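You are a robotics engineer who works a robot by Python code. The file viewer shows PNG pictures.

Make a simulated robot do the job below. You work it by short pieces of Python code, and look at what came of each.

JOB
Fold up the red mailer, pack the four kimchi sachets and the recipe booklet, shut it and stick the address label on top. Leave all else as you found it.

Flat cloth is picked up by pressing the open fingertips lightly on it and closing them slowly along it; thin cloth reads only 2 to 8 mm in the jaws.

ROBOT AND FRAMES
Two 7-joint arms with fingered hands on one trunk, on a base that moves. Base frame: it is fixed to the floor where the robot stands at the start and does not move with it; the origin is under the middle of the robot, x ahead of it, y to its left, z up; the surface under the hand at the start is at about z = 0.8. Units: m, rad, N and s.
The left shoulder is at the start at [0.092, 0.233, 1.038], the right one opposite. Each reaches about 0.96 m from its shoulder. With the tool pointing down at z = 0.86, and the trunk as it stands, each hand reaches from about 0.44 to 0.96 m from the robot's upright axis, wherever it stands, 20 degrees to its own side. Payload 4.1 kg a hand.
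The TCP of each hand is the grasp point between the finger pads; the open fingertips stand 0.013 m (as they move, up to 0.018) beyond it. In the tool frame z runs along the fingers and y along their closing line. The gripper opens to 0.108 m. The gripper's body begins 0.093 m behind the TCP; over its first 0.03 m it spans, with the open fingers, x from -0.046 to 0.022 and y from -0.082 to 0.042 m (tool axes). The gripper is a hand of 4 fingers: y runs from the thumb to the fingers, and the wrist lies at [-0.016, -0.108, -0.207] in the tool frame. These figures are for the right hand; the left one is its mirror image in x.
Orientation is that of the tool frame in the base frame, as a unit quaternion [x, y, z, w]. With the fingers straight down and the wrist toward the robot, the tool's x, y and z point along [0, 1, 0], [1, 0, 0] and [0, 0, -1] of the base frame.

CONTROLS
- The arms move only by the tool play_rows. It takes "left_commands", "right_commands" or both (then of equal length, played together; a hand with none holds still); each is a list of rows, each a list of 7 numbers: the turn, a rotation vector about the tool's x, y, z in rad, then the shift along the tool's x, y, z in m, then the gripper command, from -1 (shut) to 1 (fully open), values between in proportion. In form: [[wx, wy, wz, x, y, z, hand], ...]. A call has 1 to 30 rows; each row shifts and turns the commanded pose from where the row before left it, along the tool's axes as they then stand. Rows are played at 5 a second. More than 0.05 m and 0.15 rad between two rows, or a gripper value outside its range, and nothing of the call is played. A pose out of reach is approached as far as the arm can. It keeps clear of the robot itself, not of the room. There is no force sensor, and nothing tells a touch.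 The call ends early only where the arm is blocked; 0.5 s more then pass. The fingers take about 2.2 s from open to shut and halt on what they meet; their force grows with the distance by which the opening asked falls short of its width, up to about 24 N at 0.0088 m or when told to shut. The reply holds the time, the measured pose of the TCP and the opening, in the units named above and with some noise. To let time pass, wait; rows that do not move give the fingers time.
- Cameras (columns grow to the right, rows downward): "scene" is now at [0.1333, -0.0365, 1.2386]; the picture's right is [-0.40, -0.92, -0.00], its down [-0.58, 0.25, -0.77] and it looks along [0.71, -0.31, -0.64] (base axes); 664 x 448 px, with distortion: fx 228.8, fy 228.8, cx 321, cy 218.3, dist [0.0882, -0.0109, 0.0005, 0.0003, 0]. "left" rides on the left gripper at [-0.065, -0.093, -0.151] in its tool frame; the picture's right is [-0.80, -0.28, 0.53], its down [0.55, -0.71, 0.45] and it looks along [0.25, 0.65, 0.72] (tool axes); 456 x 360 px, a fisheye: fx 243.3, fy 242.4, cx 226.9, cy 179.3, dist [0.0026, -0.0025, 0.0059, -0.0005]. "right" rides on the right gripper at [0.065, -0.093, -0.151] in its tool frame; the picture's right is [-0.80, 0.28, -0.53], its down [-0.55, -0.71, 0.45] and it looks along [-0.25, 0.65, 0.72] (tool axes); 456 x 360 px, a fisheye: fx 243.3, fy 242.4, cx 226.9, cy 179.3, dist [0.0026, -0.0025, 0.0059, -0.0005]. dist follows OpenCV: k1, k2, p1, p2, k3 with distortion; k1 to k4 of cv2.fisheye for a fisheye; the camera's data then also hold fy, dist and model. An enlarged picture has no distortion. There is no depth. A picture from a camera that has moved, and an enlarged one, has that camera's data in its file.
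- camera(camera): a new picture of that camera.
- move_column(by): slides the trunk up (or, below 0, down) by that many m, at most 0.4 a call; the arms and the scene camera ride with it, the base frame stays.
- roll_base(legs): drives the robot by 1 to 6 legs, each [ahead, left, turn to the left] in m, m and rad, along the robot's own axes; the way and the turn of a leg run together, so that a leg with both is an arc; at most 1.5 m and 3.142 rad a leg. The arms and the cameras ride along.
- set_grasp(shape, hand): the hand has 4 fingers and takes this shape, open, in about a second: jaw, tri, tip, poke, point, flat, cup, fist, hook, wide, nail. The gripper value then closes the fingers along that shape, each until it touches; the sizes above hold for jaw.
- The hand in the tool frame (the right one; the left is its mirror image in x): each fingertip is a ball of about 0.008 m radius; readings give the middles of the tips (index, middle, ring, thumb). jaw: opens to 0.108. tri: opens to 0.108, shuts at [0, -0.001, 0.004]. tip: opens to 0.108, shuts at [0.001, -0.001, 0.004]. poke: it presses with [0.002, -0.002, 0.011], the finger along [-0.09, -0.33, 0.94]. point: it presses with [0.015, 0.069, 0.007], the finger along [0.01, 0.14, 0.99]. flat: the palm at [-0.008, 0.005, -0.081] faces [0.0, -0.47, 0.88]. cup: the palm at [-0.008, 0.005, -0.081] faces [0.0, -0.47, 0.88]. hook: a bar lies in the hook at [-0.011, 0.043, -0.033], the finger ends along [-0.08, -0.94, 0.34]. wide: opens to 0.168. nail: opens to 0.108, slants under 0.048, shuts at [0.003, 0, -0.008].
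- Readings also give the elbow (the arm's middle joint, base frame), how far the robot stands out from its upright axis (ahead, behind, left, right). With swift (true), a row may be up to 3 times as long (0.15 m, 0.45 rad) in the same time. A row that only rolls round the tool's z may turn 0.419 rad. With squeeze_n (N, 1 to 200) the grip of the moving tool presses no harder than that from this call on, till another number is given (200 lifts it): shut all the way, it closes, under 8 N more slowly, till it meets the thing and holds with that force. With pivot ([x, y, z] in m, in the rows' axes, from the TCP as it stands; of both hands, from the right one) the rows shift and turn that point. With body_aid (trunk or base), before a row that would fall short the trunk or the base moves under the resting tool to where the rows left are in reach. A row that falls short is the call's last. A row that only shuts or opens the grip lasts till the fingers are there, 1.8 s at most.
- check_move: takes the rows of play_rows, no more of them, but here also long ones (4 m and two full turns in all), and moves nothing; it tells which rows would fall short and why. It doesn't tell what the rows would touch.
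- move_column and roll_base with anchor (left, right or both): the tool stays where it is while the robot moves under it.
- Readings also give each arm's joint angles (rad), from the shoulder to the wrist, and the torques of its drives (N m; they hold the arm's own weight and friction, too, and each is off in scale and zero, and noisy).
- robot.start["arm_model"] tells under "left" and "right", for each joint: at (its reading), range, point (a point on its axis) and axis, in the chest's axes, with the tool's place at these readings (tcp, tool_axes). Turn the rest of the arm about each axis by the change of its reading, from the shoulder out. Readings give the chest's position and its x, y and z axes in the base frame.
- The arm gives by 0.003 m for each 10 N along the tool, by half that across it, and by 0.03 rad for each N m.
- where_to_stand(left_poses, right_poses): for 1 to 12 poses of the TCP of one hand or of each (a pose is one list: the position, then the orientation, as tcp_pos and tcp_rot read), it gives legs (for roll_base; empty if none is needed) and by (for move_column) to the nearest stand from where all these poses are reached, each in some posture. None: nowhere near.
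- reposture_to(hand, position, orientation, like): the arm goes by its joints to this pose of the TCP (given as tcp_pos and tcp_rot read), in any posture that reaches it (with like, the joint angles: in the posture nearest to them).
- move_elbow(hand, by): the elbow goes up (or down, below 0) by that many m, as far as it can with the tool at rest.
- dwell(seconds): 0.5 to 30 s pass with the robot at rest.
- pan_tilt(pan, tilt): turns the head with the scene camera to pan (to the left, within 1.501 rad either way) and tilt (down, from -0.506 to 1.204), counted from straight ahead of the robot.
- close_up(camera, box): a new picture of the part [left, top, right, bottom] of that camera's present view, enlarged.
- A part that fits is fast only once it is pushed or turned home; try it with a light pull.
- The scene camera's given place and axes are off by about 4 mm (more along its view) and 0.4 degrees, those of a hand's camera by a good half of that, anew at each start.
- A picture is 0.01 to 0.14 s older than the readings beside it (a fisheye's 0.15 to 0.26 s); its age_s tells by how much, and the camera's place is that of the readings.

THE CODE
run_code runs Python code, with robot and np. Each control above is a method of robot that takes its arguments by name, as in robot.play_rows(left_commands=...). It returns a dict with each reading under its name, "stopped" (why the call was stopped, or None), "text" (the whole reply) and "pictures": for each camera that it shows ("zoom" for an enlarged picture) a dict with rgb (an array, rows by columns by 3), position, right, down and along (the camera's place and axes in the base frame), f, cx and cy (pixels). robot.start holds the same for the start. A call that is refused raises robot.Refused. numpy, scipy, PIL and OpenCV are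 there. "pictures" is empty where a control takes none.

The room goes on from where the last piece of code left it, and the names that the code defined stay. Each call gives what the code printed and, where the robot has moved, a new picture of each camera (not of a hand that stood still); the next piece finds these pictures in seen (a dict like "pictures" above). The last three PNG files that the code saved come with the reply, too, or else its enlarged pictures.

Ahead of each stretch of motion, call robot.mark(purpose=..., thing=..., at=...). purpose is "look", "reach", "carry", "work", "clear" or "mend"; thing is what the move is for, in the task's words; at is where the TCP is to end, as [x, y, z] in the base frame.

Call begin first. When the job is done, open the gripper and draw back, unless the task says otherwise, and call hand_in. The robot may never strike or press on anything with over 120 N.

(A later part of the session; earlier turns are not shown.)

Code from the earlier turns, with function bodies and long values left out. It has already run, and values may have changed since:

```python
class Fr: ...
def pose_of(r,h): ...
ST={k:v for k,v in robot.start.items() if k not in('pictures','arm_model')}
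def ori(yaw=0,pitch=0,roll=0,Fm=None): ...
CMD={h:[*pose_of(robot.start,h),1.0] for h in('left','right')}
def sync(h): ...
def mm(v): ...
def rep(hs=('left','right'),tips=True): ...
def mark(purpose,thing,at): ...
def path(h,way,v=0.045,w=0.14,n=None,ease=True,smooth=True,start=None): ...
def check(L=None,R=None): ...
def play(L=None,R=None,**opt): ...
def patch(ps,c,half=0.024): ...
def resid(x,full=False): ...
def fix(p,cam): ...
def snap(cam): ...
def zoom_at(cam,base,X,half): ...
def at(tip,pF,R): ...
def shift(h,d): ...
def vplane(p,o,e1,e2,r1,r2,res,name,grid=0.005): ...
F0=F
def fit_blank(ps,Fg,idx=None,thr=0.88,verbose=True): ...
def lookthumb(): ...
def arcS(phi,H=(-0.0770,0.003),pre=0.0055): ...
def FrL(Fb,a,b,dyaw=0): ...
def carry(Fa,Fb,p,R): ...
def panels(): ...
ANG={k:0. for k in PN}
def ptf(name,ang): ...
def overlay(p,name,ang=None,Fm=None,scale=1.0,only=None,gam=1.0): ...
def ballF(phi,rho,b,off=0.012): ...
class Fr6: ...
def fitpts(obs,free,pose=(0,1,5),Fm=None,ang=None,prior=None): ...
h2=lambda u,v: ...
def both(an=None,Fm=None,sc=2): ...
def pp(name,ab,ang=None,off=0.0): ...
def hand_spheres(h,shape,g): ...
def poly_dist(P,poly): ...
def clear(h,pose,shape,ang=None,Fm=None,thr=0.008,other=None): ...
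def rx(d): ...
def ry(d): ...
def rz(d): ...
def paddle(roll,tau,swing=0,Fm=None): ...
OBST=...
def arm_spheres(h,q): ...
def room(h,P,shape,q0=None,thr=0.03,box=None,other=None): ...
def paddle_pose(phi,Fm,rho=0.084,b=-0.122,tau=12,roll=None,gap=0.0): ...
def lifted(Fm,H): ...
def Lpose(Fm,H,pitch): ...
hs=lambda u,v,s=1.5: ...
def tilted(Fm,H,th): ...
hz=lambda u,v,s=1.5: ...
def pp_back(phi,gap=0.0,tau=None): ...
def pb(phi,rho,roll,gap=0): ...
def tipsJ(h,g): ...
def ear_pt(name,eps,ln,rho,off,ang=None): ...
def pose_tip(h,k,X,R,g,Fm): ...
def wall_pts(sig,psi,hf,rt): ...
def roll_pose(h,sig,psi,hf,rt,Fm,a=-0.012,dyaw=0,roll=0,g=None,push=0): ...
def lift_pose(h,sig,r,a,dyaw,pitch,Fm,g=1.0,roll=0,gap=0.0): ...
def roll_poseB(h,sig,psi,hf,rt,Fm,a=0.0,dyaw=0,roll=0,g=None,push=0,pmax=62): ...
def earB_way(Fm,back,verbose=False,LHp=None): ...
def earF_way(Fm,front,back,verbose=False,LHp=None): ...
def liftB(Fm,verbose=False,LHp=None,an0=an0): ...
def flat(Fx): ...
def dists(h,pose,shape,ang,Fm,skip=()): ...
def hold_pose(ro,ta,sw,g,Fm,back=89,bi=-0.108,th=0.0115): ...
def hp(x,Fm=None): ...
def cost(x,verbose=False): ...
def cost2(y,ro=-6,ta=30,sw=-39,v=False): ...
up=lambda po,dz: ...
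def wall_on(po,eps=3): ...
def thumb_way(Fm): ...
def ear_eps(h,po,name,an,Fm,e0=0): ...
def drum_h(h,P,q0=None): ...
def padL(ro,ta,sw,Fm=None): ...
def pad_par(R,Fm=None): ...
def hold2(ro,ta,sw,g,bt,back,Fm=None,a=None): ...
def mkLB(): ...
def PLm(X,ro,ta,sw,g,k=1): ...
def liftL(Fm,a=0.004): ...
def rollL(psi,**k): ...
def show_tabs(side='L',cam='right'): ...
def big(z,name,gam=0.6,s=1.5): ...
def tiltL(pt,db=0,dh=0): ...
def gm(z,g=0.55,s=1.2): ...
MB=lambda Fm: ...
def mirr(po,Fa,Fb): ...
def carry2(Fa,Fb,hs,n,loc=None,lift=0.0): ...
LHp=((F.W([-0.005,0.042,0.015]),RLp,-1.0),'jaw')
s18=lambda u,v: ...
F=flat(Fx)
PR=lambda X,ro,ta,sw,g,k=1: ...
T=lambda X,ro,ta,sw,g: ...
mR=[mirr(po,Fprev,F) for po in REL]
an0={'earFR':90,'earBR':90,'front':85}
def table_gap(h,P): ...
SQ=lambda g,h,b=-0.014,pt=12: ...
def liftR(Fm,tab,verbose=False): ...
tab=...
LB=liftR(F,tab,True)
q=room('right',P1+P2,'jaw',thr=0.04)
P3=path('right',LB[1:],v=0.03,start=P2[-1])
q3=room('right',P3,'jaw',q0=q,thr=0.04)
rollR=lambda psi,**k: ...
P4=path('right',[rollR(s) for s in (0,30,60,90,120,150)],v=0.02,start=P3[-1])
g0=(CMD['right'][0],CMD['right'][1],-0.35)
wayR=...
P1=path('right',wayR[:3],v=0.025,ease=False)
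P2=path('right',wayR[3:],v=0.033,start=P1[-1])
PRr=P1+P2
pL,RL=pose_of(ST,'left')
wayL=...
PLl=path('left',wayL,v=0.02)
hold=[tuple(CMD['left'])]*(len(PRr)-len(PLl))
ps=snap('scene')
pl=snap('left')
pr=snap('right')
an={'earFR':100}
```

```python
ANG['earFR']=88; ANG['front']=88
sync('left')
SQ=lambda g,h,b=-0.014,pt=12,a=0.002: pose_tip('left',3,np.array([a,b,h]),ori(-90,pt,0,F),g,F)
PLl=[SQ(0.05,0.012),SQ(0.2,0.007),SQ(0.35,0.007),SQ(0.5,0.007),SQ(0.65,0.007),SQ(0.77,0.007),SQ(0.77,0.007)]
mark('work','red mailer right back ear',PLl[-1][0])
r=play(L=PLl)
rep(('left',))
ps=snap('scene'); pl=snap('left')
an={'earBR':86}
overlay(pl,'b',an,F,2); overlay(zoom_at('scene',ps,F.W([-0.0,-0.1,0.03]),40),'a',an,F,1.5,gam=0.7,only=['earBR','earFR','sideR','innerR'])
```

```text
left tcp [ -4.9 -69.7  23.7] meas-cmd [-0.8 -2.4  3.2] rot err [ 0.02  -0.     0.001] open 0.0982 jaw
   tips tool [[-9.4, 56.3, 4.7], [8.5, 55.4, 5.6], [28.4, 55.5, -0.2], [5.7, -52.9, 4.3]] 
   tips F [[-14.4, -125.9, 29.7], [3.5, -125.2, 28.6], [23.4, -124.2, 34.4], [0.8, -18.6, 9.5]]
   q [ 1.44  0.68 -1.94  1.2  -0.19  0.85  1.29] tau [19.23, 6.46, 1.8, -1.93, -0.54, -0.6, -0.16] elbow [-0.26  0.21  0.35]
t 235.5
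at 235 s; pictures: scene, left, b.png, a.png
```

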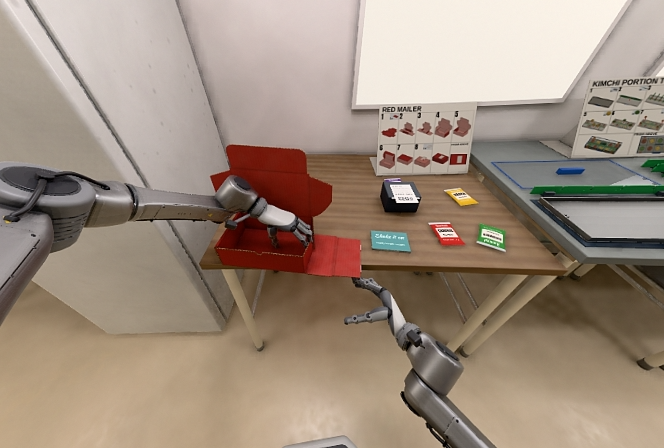

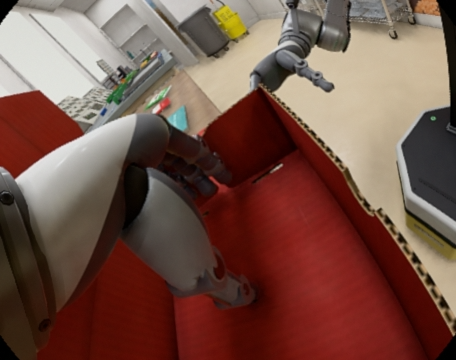

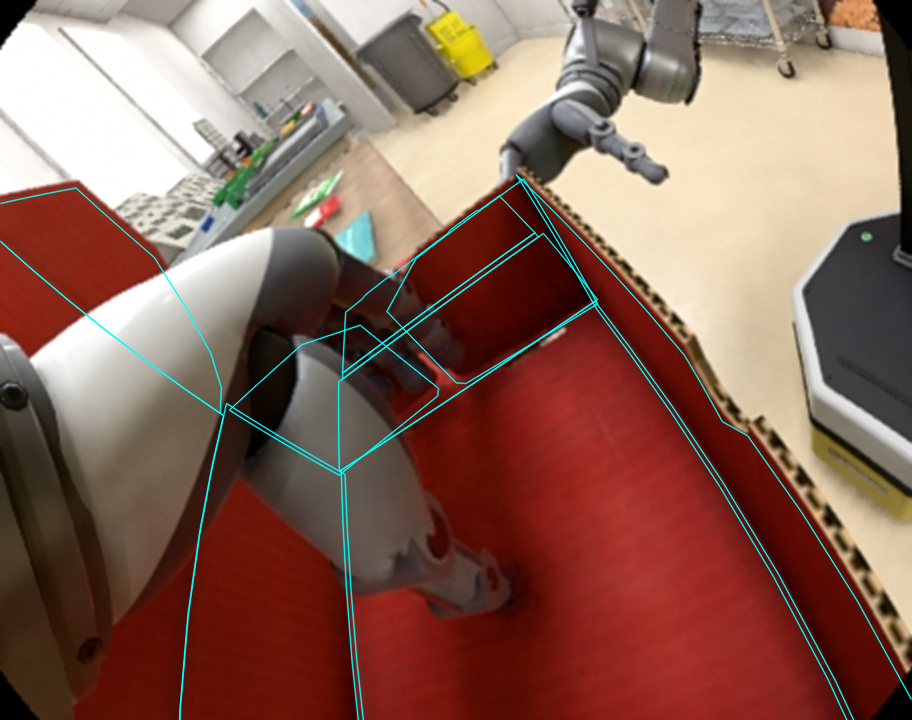

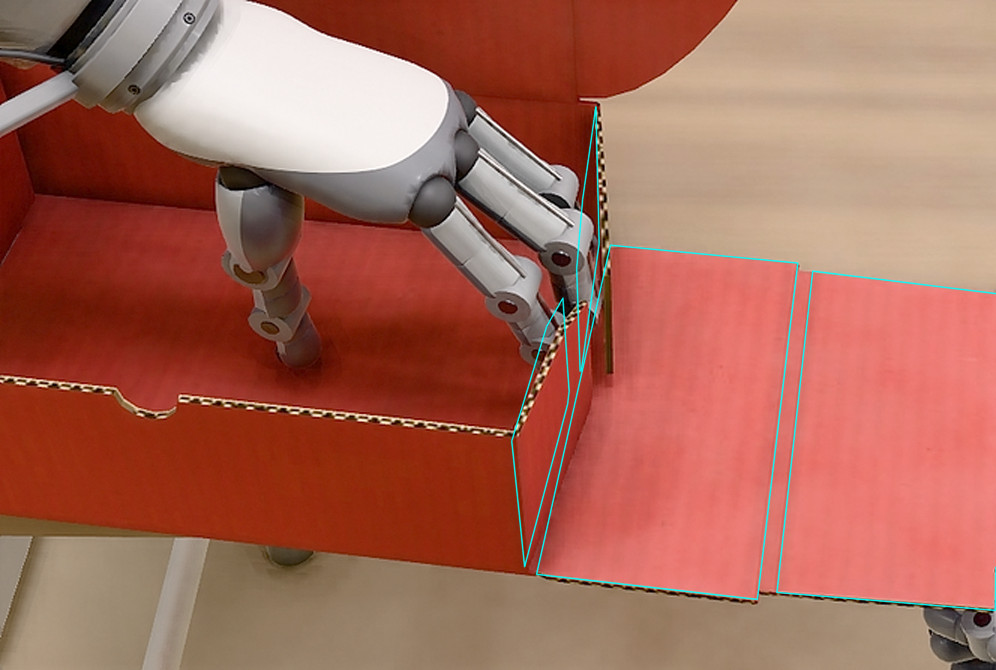

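```python
sync('left'); pL,RL=pose_of(ST,'left')
RLp=ori(-87,-2,0,F)
wayL=[(pL+F.R@[0,0.008,0.010],RL,0.6),(F.W([-0.004,-0.015,0.036]),ori(-89,6,0,F),-0.1),(F.W([-0.003,0.030,0.030]),RLp,-0.7),(F.W([-0.003,0.036,0.020]),RLp,-0.95)]
PLl=path('left',wayL,n=8)+[(F.W([-0.003,0.036,0.013]),RLp,-0.95),(F.W([-0.003,0.036,0.005]),RLp,-0.95)]
mark('reach','red mailer',F.W([-0.003,0.036,0.015]))
r=play(L=PLl)
rep(('left',))
ps=snap('scene'); pl=snap('left'); pr=snap('right')
an={'earBR':90}
overlay(pl,'b',an,F,2); overlay(zoom_at('scene',ps,F.W([-0.0,-0.14,0.03]),48),'a',an,F,1.5,gam=0.7,only=['earBR','earFR','sideR','innerR'])
```

```text
left tcp [-2.7 35.5 16.4] meas-cmd [ 0.3 -0.5 11.4] rot err [-0.037  0.    -0.002] open 0.0244 jaw
   tips tool [[-10.4, 26.4, 5.4], [10.2, 12.9, 5.0], [27.7, 13.6, -0.5], [1.8, -24.6, 3.1]] 
   tips F [[-11.7, 8.5, 11.1], [8.1, 23.1, 11.4], [25.7, 23.4, 16.9], [-2.3, 60.1, 13.3]]
   q [ 1.48  0.76 -2.04  1.13 -0.28  0.9   1.32] tau [7.69, 2.46, -6.0, -1.66, -3.88, -2.01, -0.58] elbow [-0.28  0.23  0.37]
t 238.0
at 238 s; pictures: scene, left, b.png, a.png
```

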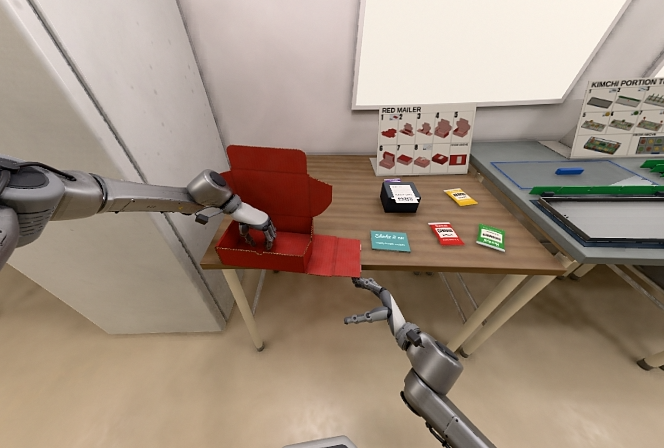

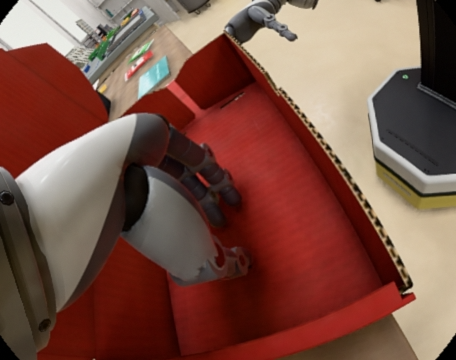

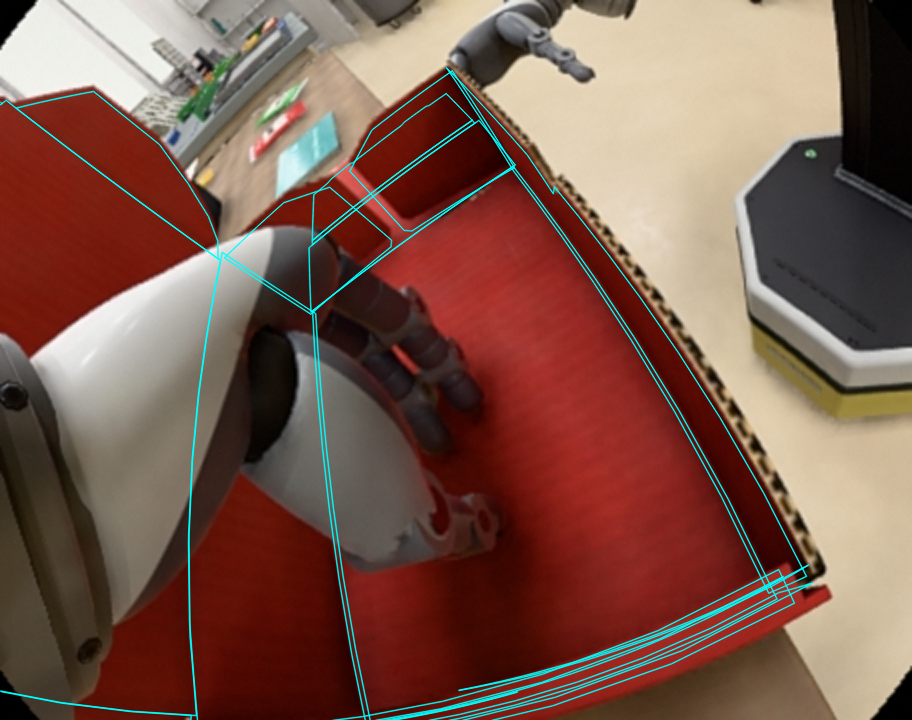

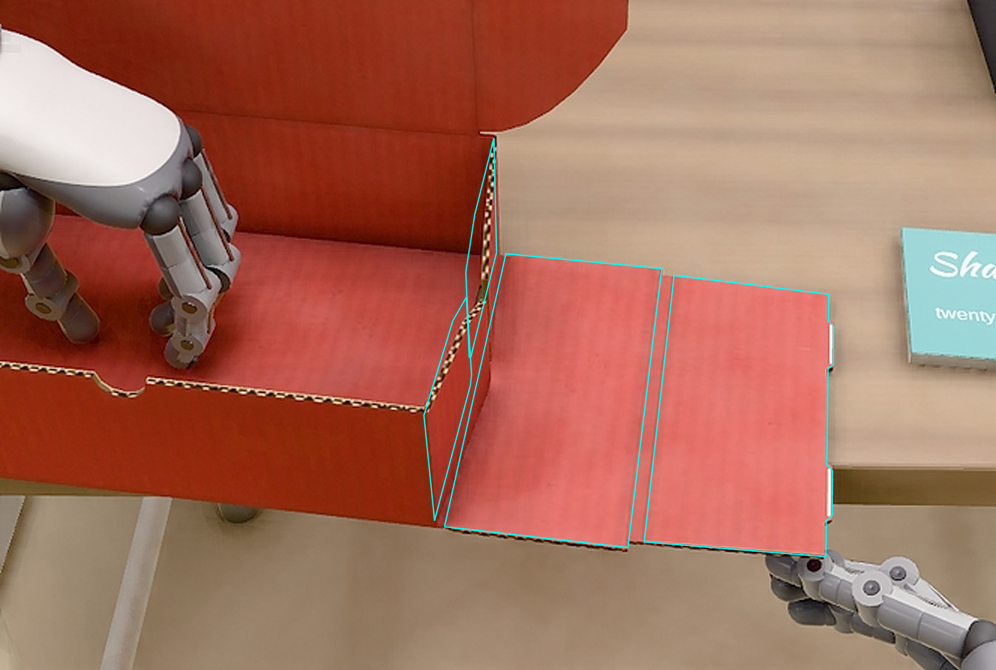

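```python
ANG['earFR']=79; ANG['earBR']=83
sync('right')
LHp=((*pose_of(ST,'left'),-0.6),'jaw')
for psi in (60,90,120,150): print(psi,clear('right',rollR(psi),'jaw',{'sideR':90,'rimR':psi/2,'innerR':psi/2,'earFR':90,'earBR':90},F,-0.01,other=LHp))
P3=path('right',LB[1:],v=0.026)
mark('work','red mailer right side wall',P3[-1][0])
r=play(R=P3)
rep()
ps=snap('scene'); pl=snap('left'); pr=snap('right')
an={'earBR':90,'earFR':90,'sideR':88}
overlay(pl,'b',an,F,2); overlay(pr,'c',an,F,2); overlay(zoom_at('scene',ps,F.W([-0.0,-0.1,0.07]),60),'a',an,F,1.5,gam=0.7,only=['earBR','earFR','sideR','innerR','rimR'])
```

```text
60 []
90 []
120 []
150 []
left tcp [-1.  36.3 15.2] meas-cmd [ 2.   0.3 10.2] rot err [-0.018  0.01  -0.002] open 0.0026 jaw
   tips tool [[-8.5, 7.2, 4.4], [10.1, 7.6, 3.7], [26.9, 10.4, -0.4], [-0.4, -7.2, 2.6]] 
   tips F [[-9.1, 28.8, 10.6], [9.5, 29.4, 11.5], [26.4, 27.4, 15.7], [-1.8, 43.5, 12.7]]
   q [ 1.49  0.76 -2.05  1.15 -0.3   0.88  1.33] tau [6.7, 4.87, -6.29, -1.48, -3.06, -1.16, -0.31] elbow [-0.28  0.23  0.38]
right tcp [  -3.1 -182.6  105.3] meas-cmd [-1.3 -1.2  0.2] rot err [-0.004 -0.003 -0.   ] open 0.0875 jaw
   tips tool [[10.2, 50.4, 5.1], [-9.8, 50.7, 5.4], [-28.8, 51.7, 0.5], [-5.8, -50.9, 2.4]] 
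   tips F [[-11.5, -143.2, 137.7], [8.5, -143.3, 137.2], [27.5, -146.6, 141.0], [1.0, -216.9, 67.4]]
   q [ 0.56  0.83 -0.74  1.58 -0.73  0.65  1.67] tau [19.29, 9.76, 10.12, 6.9, 1.14, -0.35, -0.04] elbow [-0.21 -0.66  0.15]
t 242.2
at 242 s; pictures: scene, right, left, b.png, c.png, a.png
```

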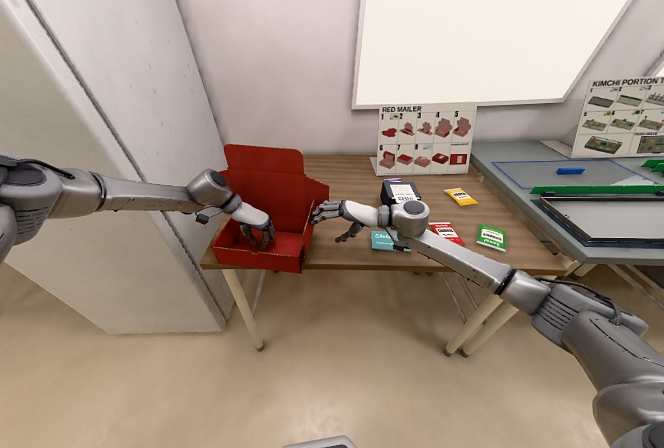

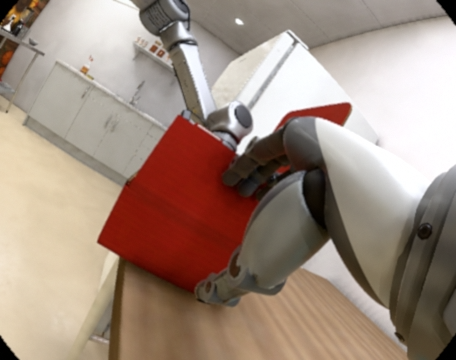

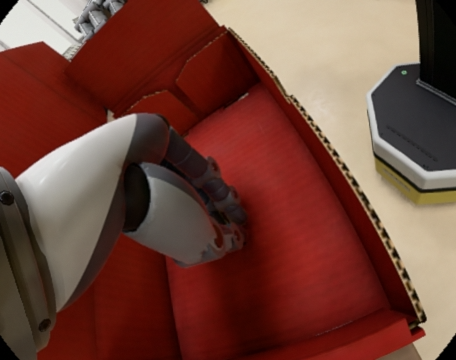

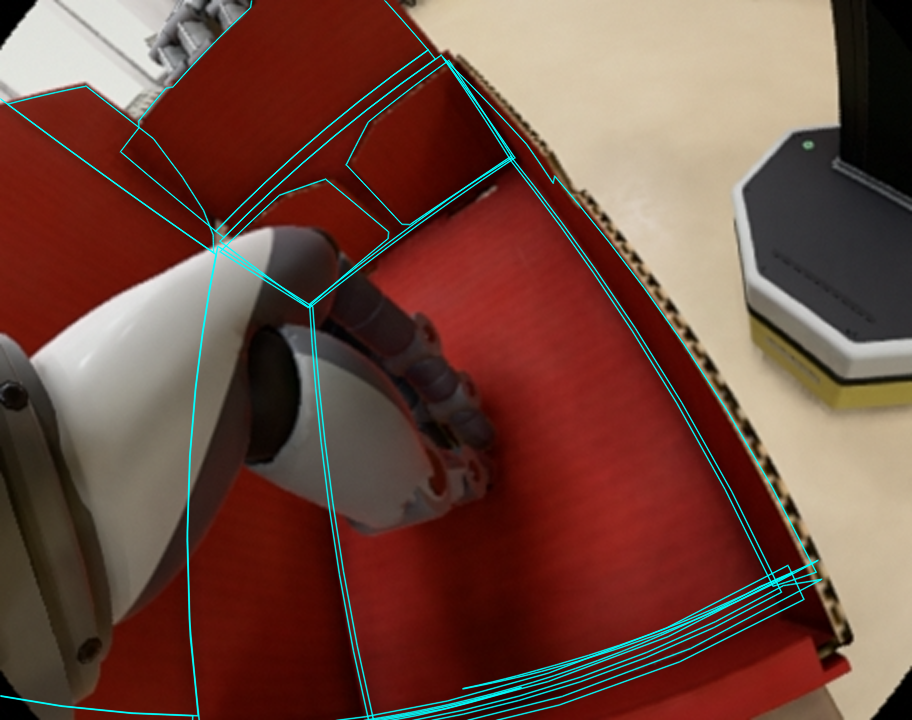

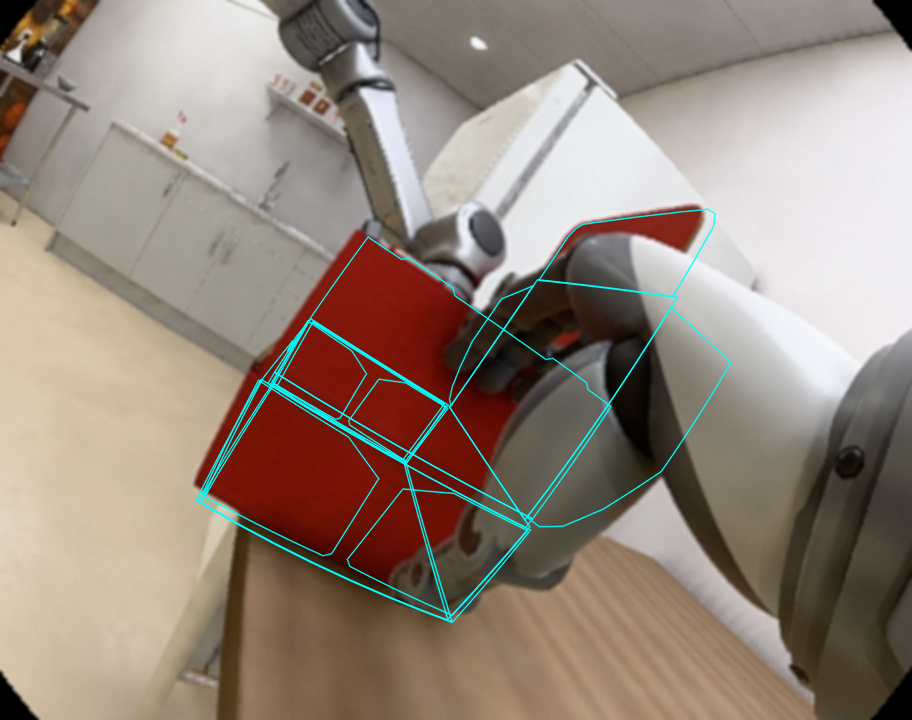

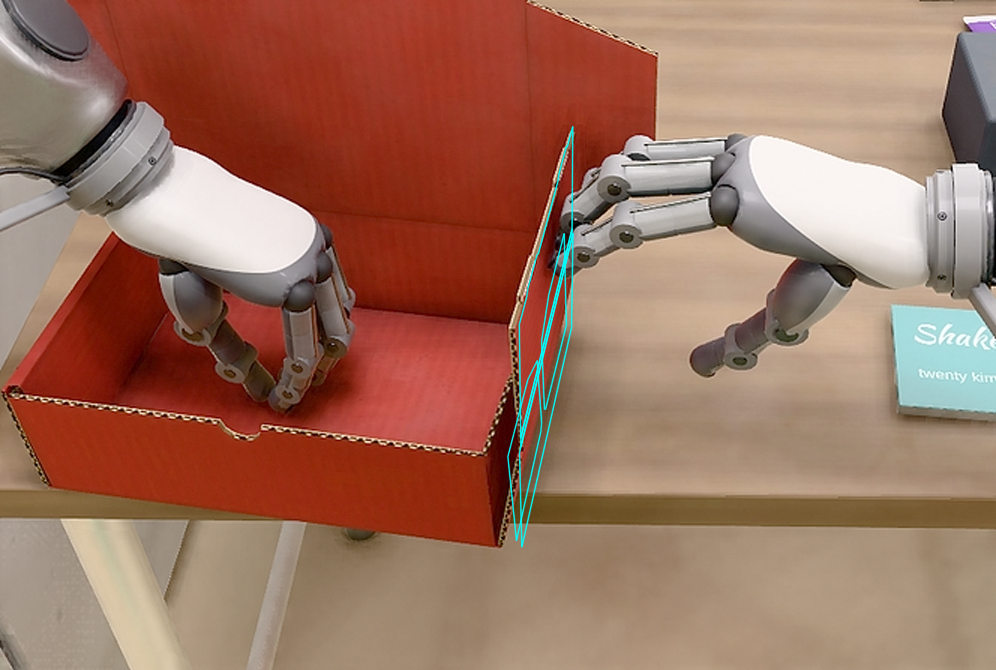

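```python
zs=zoom_at('scene',ps,F.W([-0.0,-0.1,0.07]),60)
obs=[(zs,hs(487,452),'front',(-0.1595,-0.1255),-0.0015),(zs,hs(220,422),'front',(-0.1595,0.011),-0.0015),(zs,hs(262,426),'front',(-0.1595,-0.011),-0.0015),(zs,hs(10,393),'front',(-0.1595,0.1255),-0.0015),
(zs,hs(512,330),'innerR',(-0.0762,-0.2895),-0.0015),(zs,hs(571,135),'innerR',(0.0762,-0.2895),-0.0015),(zs,hs(500,546),'base',(-0.0828,-0.129),-0.003),
(pl,h2(452,57),'front',(-0.1595,-0.1255),-0.0015),(pl,h2(497,187),'base',(-0.058,-0.122)),(pl,h2(850,643),'front',(-0.1595,0.1255),-0.0015),(pl,h2(582,192),'front',(-0.1595,0.011),-0.0015),
(pr,h2(195,484),'base',(-0.0828,-0.130),-0.003),(pr,h2(358,230),'innerR',(-0.0762,-0.2895),-0.003)]
Fx,an=fitpts(obs,['front','sideR'],ang={'sideR':85})
F=flat(Fx); ANG['front']=an['front']; ANG['sideR']=an['sideR']; ANG['earFR']=87; ANG['earBR']=87
overlay(pl,'b',None,F,2); overlay(zs,'a',None,F,1.5,gam=0.7)
rep()
print('F in F0',mm(F0.L(F.o)),np.degrees(F.yaw-F0.yaw))
```

```text
shift [-2.5 11.3  0. ] rot [ 0.   0.  -0.9] {'front': np.float64(90.1), 'sideR': np.float64(84.9)} res [1.4 0.4 0.5 2.2 0.8 1.5 3.6 1.5 1.8 1.4 1.8 3.6 1. ]
left tcp [ 1.2 25.  15.2] meas-cmd [ 2.   0.4 10.2] rot err [-0.018  0.01  -0.002] open 0.0026 jaw
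   tips tool [[-8.5, 7.2, 4.4], [10.1, 7.6, 3.7], [26.9, 10.4, -0.4], [-0.4, -7.2, 2.6]] 
   tips F [[-6.8, 17.4, 10.6], [11.8, 18.2, 11.5], [28.7, 16.5, 15.7], [0.3, 32.2, 12.7]]
   q [ 1.49  0.76 -2.05  1.15 -0.3   0.88  1.33] tau [6.7, 4.87, -6.29, -1.48, -3.06, -1.16, -0.31] elbow [-0.28  0.22  0.38]
right tcp [   2.5 -193.9  105.3] meas-cmd [-1.3 -1.2  0.2] rot err [-0.004 -0.003 -0.   ] open 0.0875 jaw
   tips tool [[10.2, 50.4, 5.1], [-9.8, 50.7, 5.4], [-28.8, 51.7, 0.5], [-5.8, -50.9, 2.4]] 
   tips F [[-6.6, -154.7, 137.7], [13.4, -154.5, 137.2], [32.5, -157.5, 141.0], [7.0, -228.1, 67.4]]
   q [ 0.56  0.83 -0.74  1.58 -0.73  0.65  1.67] tau [19.29, 9.76, 10.12, 6.9, 1.14, -0.35, -0.04] elbow [-0.2  -0.67  0.15]
t 242.2
F in F0 [-245.3   98.6    0. ] -6.993320233942157
at 242 s; pictures: b.png, a.png
```

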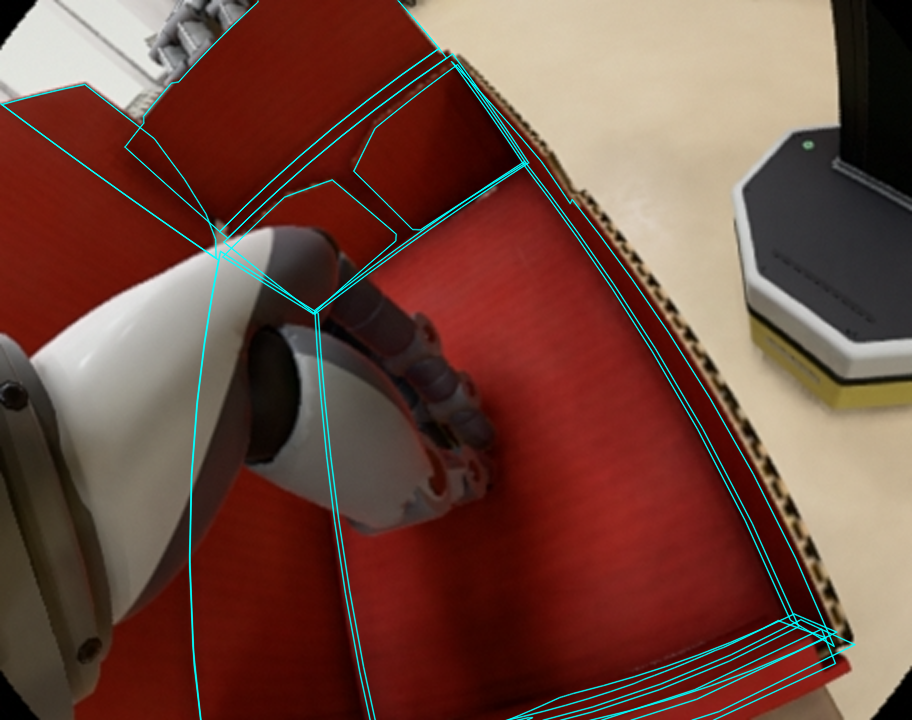

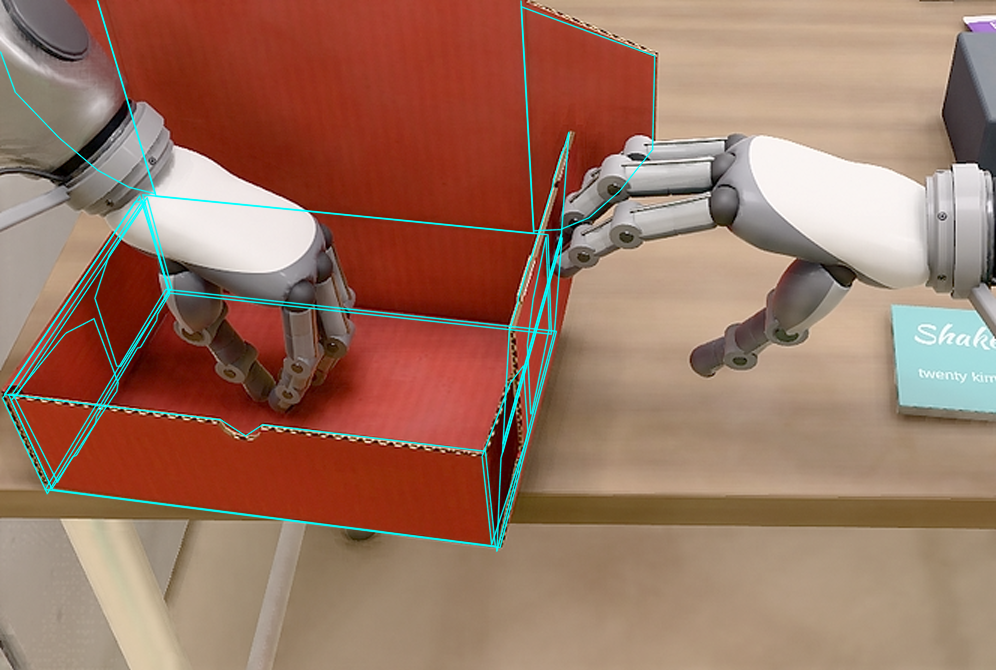

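```python
sync('right')
LHp=((*pose_of(ST,'left'),-0.95),'jaw')
for psi in (60,90,120,150): 
    an={'sideR':90,'rimR':psi/2,'innerR':psi/2}
    print(psi,clear('right',rollR(psi),'jaw',an,F,-0.01,other=LHp),round(dists('left',LHp[0],'jaw',an,F)['innerR'][0],3))
P4=path('right',[rollR(s) for s in (0,30,60,90,115,135)],v=0.013,w=0.08)
print(len(P4),drum_h('right',P4))
mark('work','red mailer right inner wall',P4[-1][0])
r=play(R=P4+[P4[-1]])
rep()
ps=snap('scene'); pl=snap('left'); pr=snap('right')
an={'earBR':90,'earFR':90,'sideR':90,'rimR':67,'innerR':68}
overlay(pl,'b',an,F,2); overlay(pr,'c',an,F,2); overlay(zoom_at('scene',ps,F.W([-0.0,-0.1,0.05]),45),'a',an,F,1.5,gam=0.7,only=['sideR','innerR','rimR'])
```

```text
60 [] 0.043
90 [] 0.024
120 [] 0.028
150 [] 0.063
14 [59, 61, 60, 58, 55, 47, 40, 34, 38, 52, 68, 83, 98, 105]
left tcp [ 1.4 26.4 15.3] meas-cmd [ 2.3  1.7 10.3] rot err [-0.022  0.005 -0.004] open 0.0016 jaw
   tips tool [[-9.3, 9.4, 4.7], [8.8, 8.9, 3.8], [26.9, 10.4, -0.4], [0.2, -13.0, 4.7]] 
   tips F [[-7.2, 16.4, 10.4], [10.8, 18.2, 11.4], [29.0, 17.9, 15.7], [0.7, 39.4, 10.8]]
   q [ 1.49  0.76 -2.05  1.14 -0.29  0.88  1.34] tau [5.53, 1.07, -5.86, 0.62, -3.02, -1.03, -0.36] elbow [-0.28  0.22  0.38]
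right tcp [  -0.6 -110.5   51.9] meas-cmd [-0.1  1.8  0.9] rot err [ 0.005 -0.001 -0.001] open 0.0483 jaw
   tips tool [[7.8, 32.6, 4.2], [-9.9, 34.2, 5.6], [-27.4, 31.4, 0.4], [-1.7, -29.7, 3.6]] 
   tips F [[-8.4, -78.6, 59.8], [9.3, -76.6, 59.1], [26.8, -81.1, 63.0], [1.2, -136.8, 37.8]]
   q [ 1.02  0.8  -1.24  1.48 -1.04  0.51  2.15] tau [22.17, 7.41, 9.32, 4.58, 1.0, -0.23, 0.01] elbow [-0.11 -0.59  0.25]
t 245.7
at 246 s; pictures: scene, right, b.png, c.png, a.png
```

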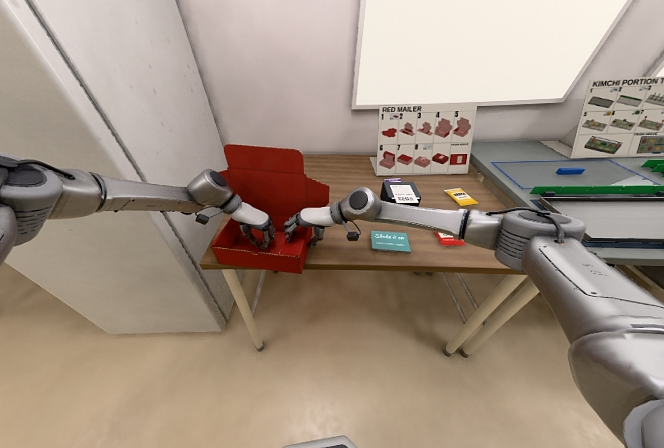

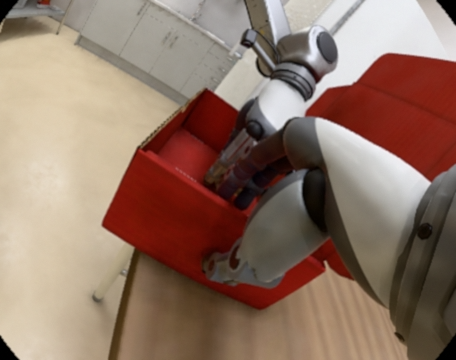

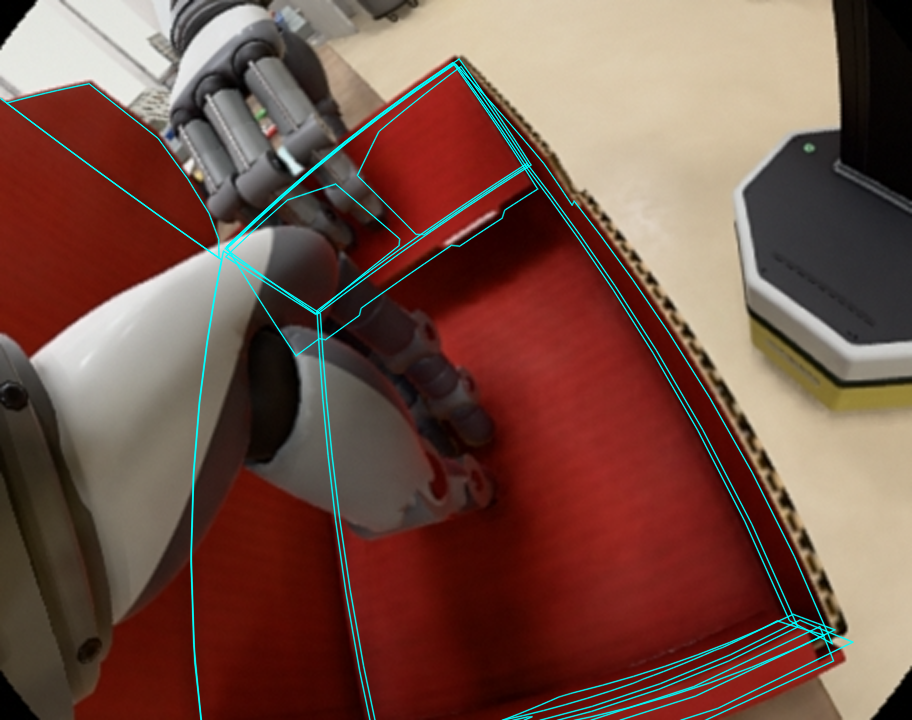

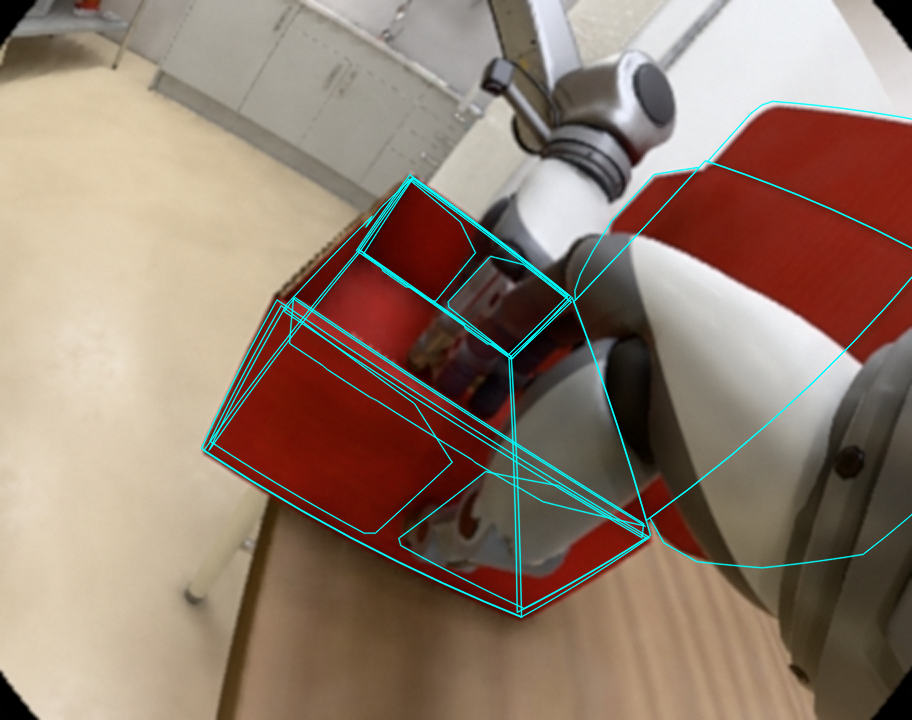

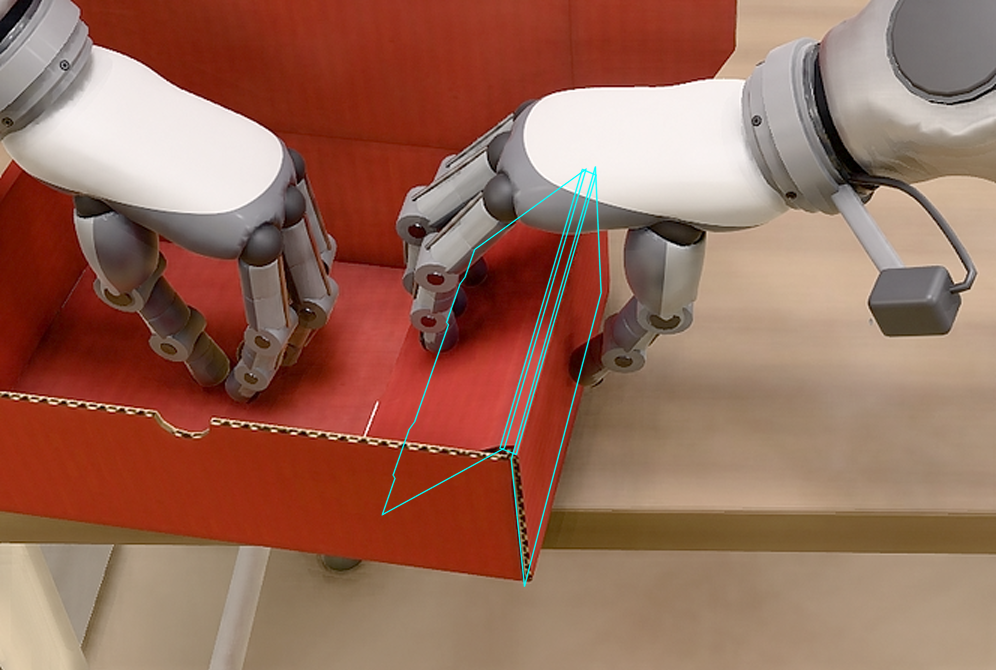

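```python
def tiltR(pt,b=-0.1255,h=0.0372,g=-1.0,a=0.0):
    R=ori(90,pt,0,F); return (F.W(np.array([a,b,h]))-R@np.array([0,0,0.003]),R,g)
p150=rollR(150); print(mm(F.L(p150[0]+p150[1]@[0,0,0.003])))
way=[tiltR(19,-0.1150,0.0445,-0.42),tiltR(17,-0.1200,0.040,-0.64),tiltR(16,-0.1245,0.038,-0.85),tiltR(16,-0.126,0.038,-1.0)]
P5=path('right',way,n=9,ease=False)
mark('work','red mailer right inner wall',P5[-1][0])
r=play(R=P5+[P5[-1]]*3)
rep()
ps=snap('scene'); pl=snap('left'); pr=snap('right')
an={'earBR':90,'earFR':90,'sideR':90,'rimR':90,'innerR':90}
overlay(pr,'c',an,F,2); big(zoom_at('left',pl,F.W([-0.03,-0.12,0.03]),55),'b',0.6,1.8); overlay(zoom_at('scene',ps,F.W([-0.0,-0.1,0.05]),45),'a',an,F,1.5,gam=0.7,only=['sideR','innerR','rimR'])
```

```text
[  -0.5 -114.8   43.6]
left tcp [ 0.6 23.  15.6] meas-cmd [ 1.4 -1.7 10.6] rot err [-0.025  0.003 -0.002] open 0.0022 jaw
   tips tool [[-8.3, 8.1, 4.5], [8.8, 8.9, 3.8], [26.9, 10.4, -0.4], [-1.3, -9.6, 2.7]] 
   tips F [[-7.1, 14.4, 11.0], [10.0, 14.8, 11.7], [28.1, 14.5, 16.0], [-1.4, 32.5, 13.0]]
   q [ 1.49  0.76 -2.05  1.15 -0.29  0.88  1.34] tau [7.14, 3.71, -6.73, -0.9, -3.58, -1.63, -0.5] elbow [-0.28  0.21  0.38]
right tcp [   0.4 -126.2   41.6] meas-cmd [0.4 0.7 0.7] rot err [ 0.002 -0.001 -0.001] open 0.0258 jaw
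   tips tool [[8.8, 21.6, 3.9], [-8.7, 21.3, 3.3], [-27.4, 22.2, 0.3], [1.0, -11.3, 1.3]] 
   tips F [[-8.4, -104.3, 43.8], [9.1, -104.8, 44.3], [27.8, -104.7, 47.4], [-0.6, -136.7, 37.3]]
   q [ 1.08  0.82 -1.32  1.47 -1.08  0.53  2.23] tau [25.35, 8.5, 12.15, 3.9, 1.57, -0.88, -0.02] elbow [-0.1  -0.59  0.27]
t 249.6
at 250 s; pictures: scene, right, c.png, b.png, a.png
```

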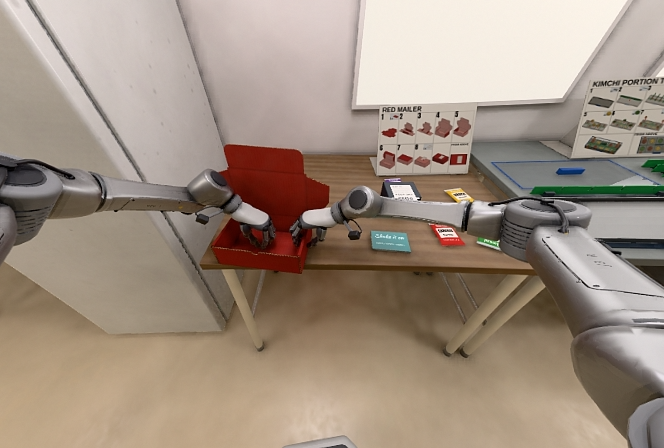

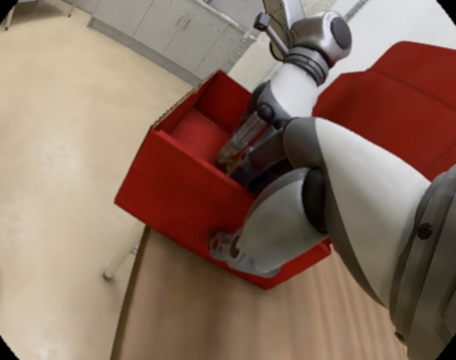

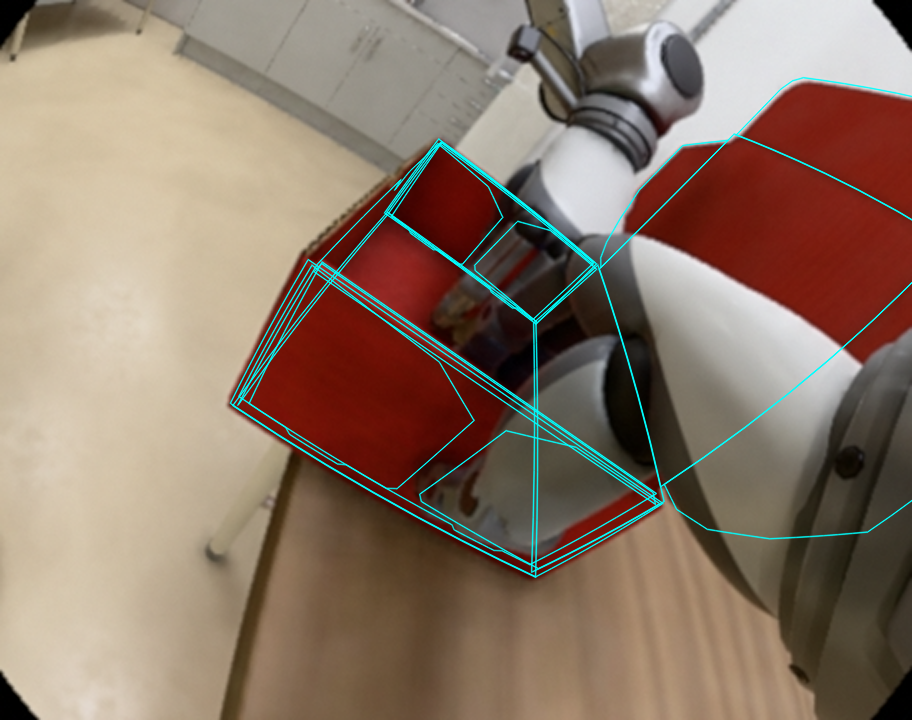

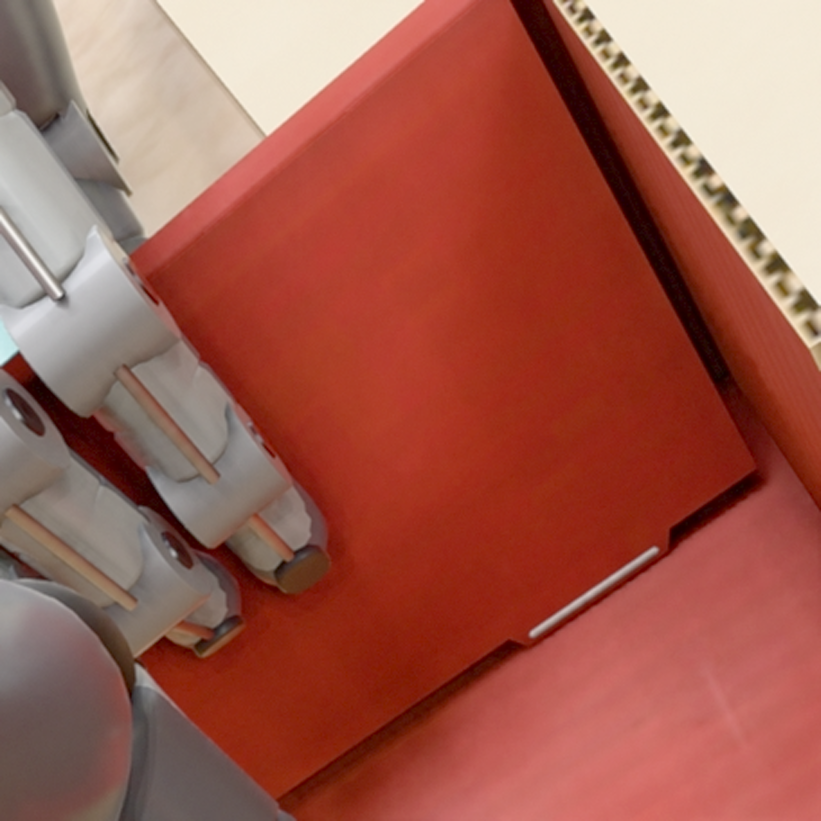

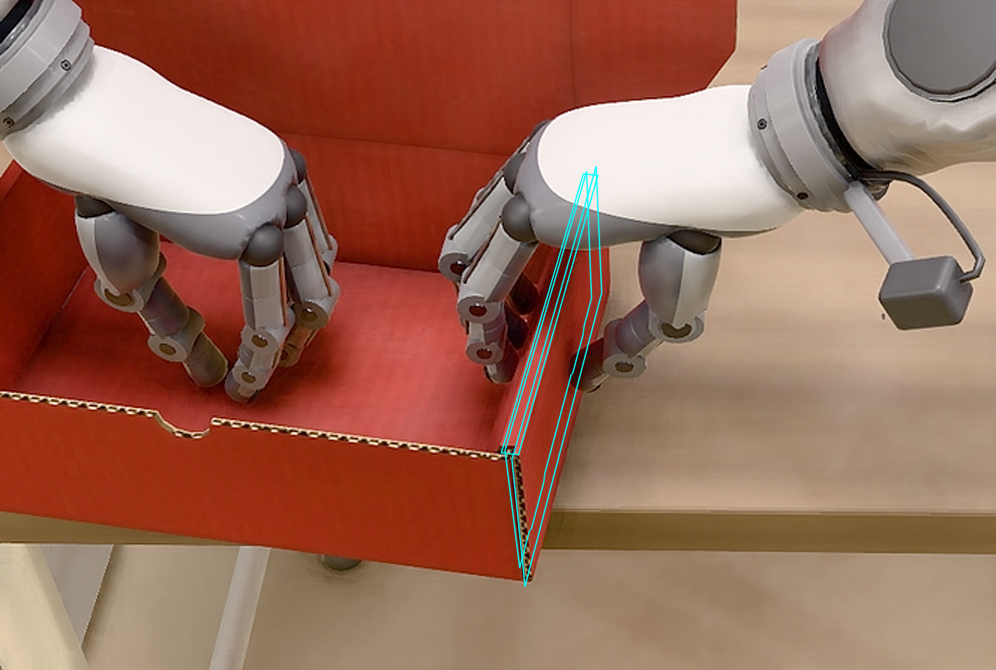

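```python
an={'earBR':90,'earFR':90,'sideR':90,'rimR':90,'innerR':90}
way=[tiltR(20,-0.1268,0.0390),tiltR(24,-0.1276,0.040),tiltR(28,-0.1284,0.041)]
print(clear('right',way[-1],'jaw',an,F,0.008,other=LHp),drum_h('right',way))
mark('work','red mailer right inner wall',way[-1][0])
r=play(R=way+[way[-1]]*2)
rep()
ps=snap('scene'); pl=snap('left'); pr=snap('right')
overlay(pr,'c',an,F,2); big(zoom_at('left',pl,F.W([-0.03,-0.12,0.03]),55),'b',0.6,1.8); overlay(zoom_at('scene',ps,F.W([-0.0,-0.1,0.05]),45),'a',an,F,1.5,gam=0.7,only=['sideR','innerR','rimR'])
```

```text
['indextip-earFR -5', 'ringtip-earBR -7', 'ringtip-sideR -4', 'index-rimR -5', 'ringtip-innerR -9'] [101, 85, 68]
left tcp [ 1.7 25.4 16. ] meas-cmd [ 2.5  0.7 11. ] rot err [-0.021  0.003 -0.004] open 0.0032 jaw
   tips tool [[-9.5, 9.5, 4.5], [8.8, 8.9, 3.8], [26.9, 10.4, -0.4], [-0.5, -7.1, 3.1]] 
   tips F [[-7.1, 15.3, 11.3], [11.1, 17.2, 12.1], [29.3, 16.9, 16.3], [0.7, 32.5, 13.0]]
   q [ 1.49  0.76 -2.05  1.15 -0.3   0.88  1.34] tau [7.21, 2.7, -6.29, -0.58, -3.29, -1.28, -0.45] elbow [-0.28  0.22  0.38]
right tcp [   0.9 -127.4   42.1] meas-cmd [ 0.9  2.4 -1.5] rot err [ 0.015  0.005 -0.003] open 0.0199 jaw
   tips tool [[8.8, 21.1, 4.8], [-9.7, 21.0, 5.2], [-27.4, 22.2, 0.3], [0.6, -9.9, 0.6]] 
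   tips F [[-8.0, -106.5, 47.5], [10.5, -106.3, 47.0], [28.3, -107.4, 51.9], [0.3, -135.9, 37.1]]
   q [ 0.87  0.8  -1.11  1.48 -0.94  0.52  1.95] tau [25.75, 10.12, 14.22, 6.52, 2.24, -0.85, 0.09] elbow [-0.14 -0.61  0.21]
t 251.1
at 251 s; pictures: scene, right, c.png, b.png, a.png
```

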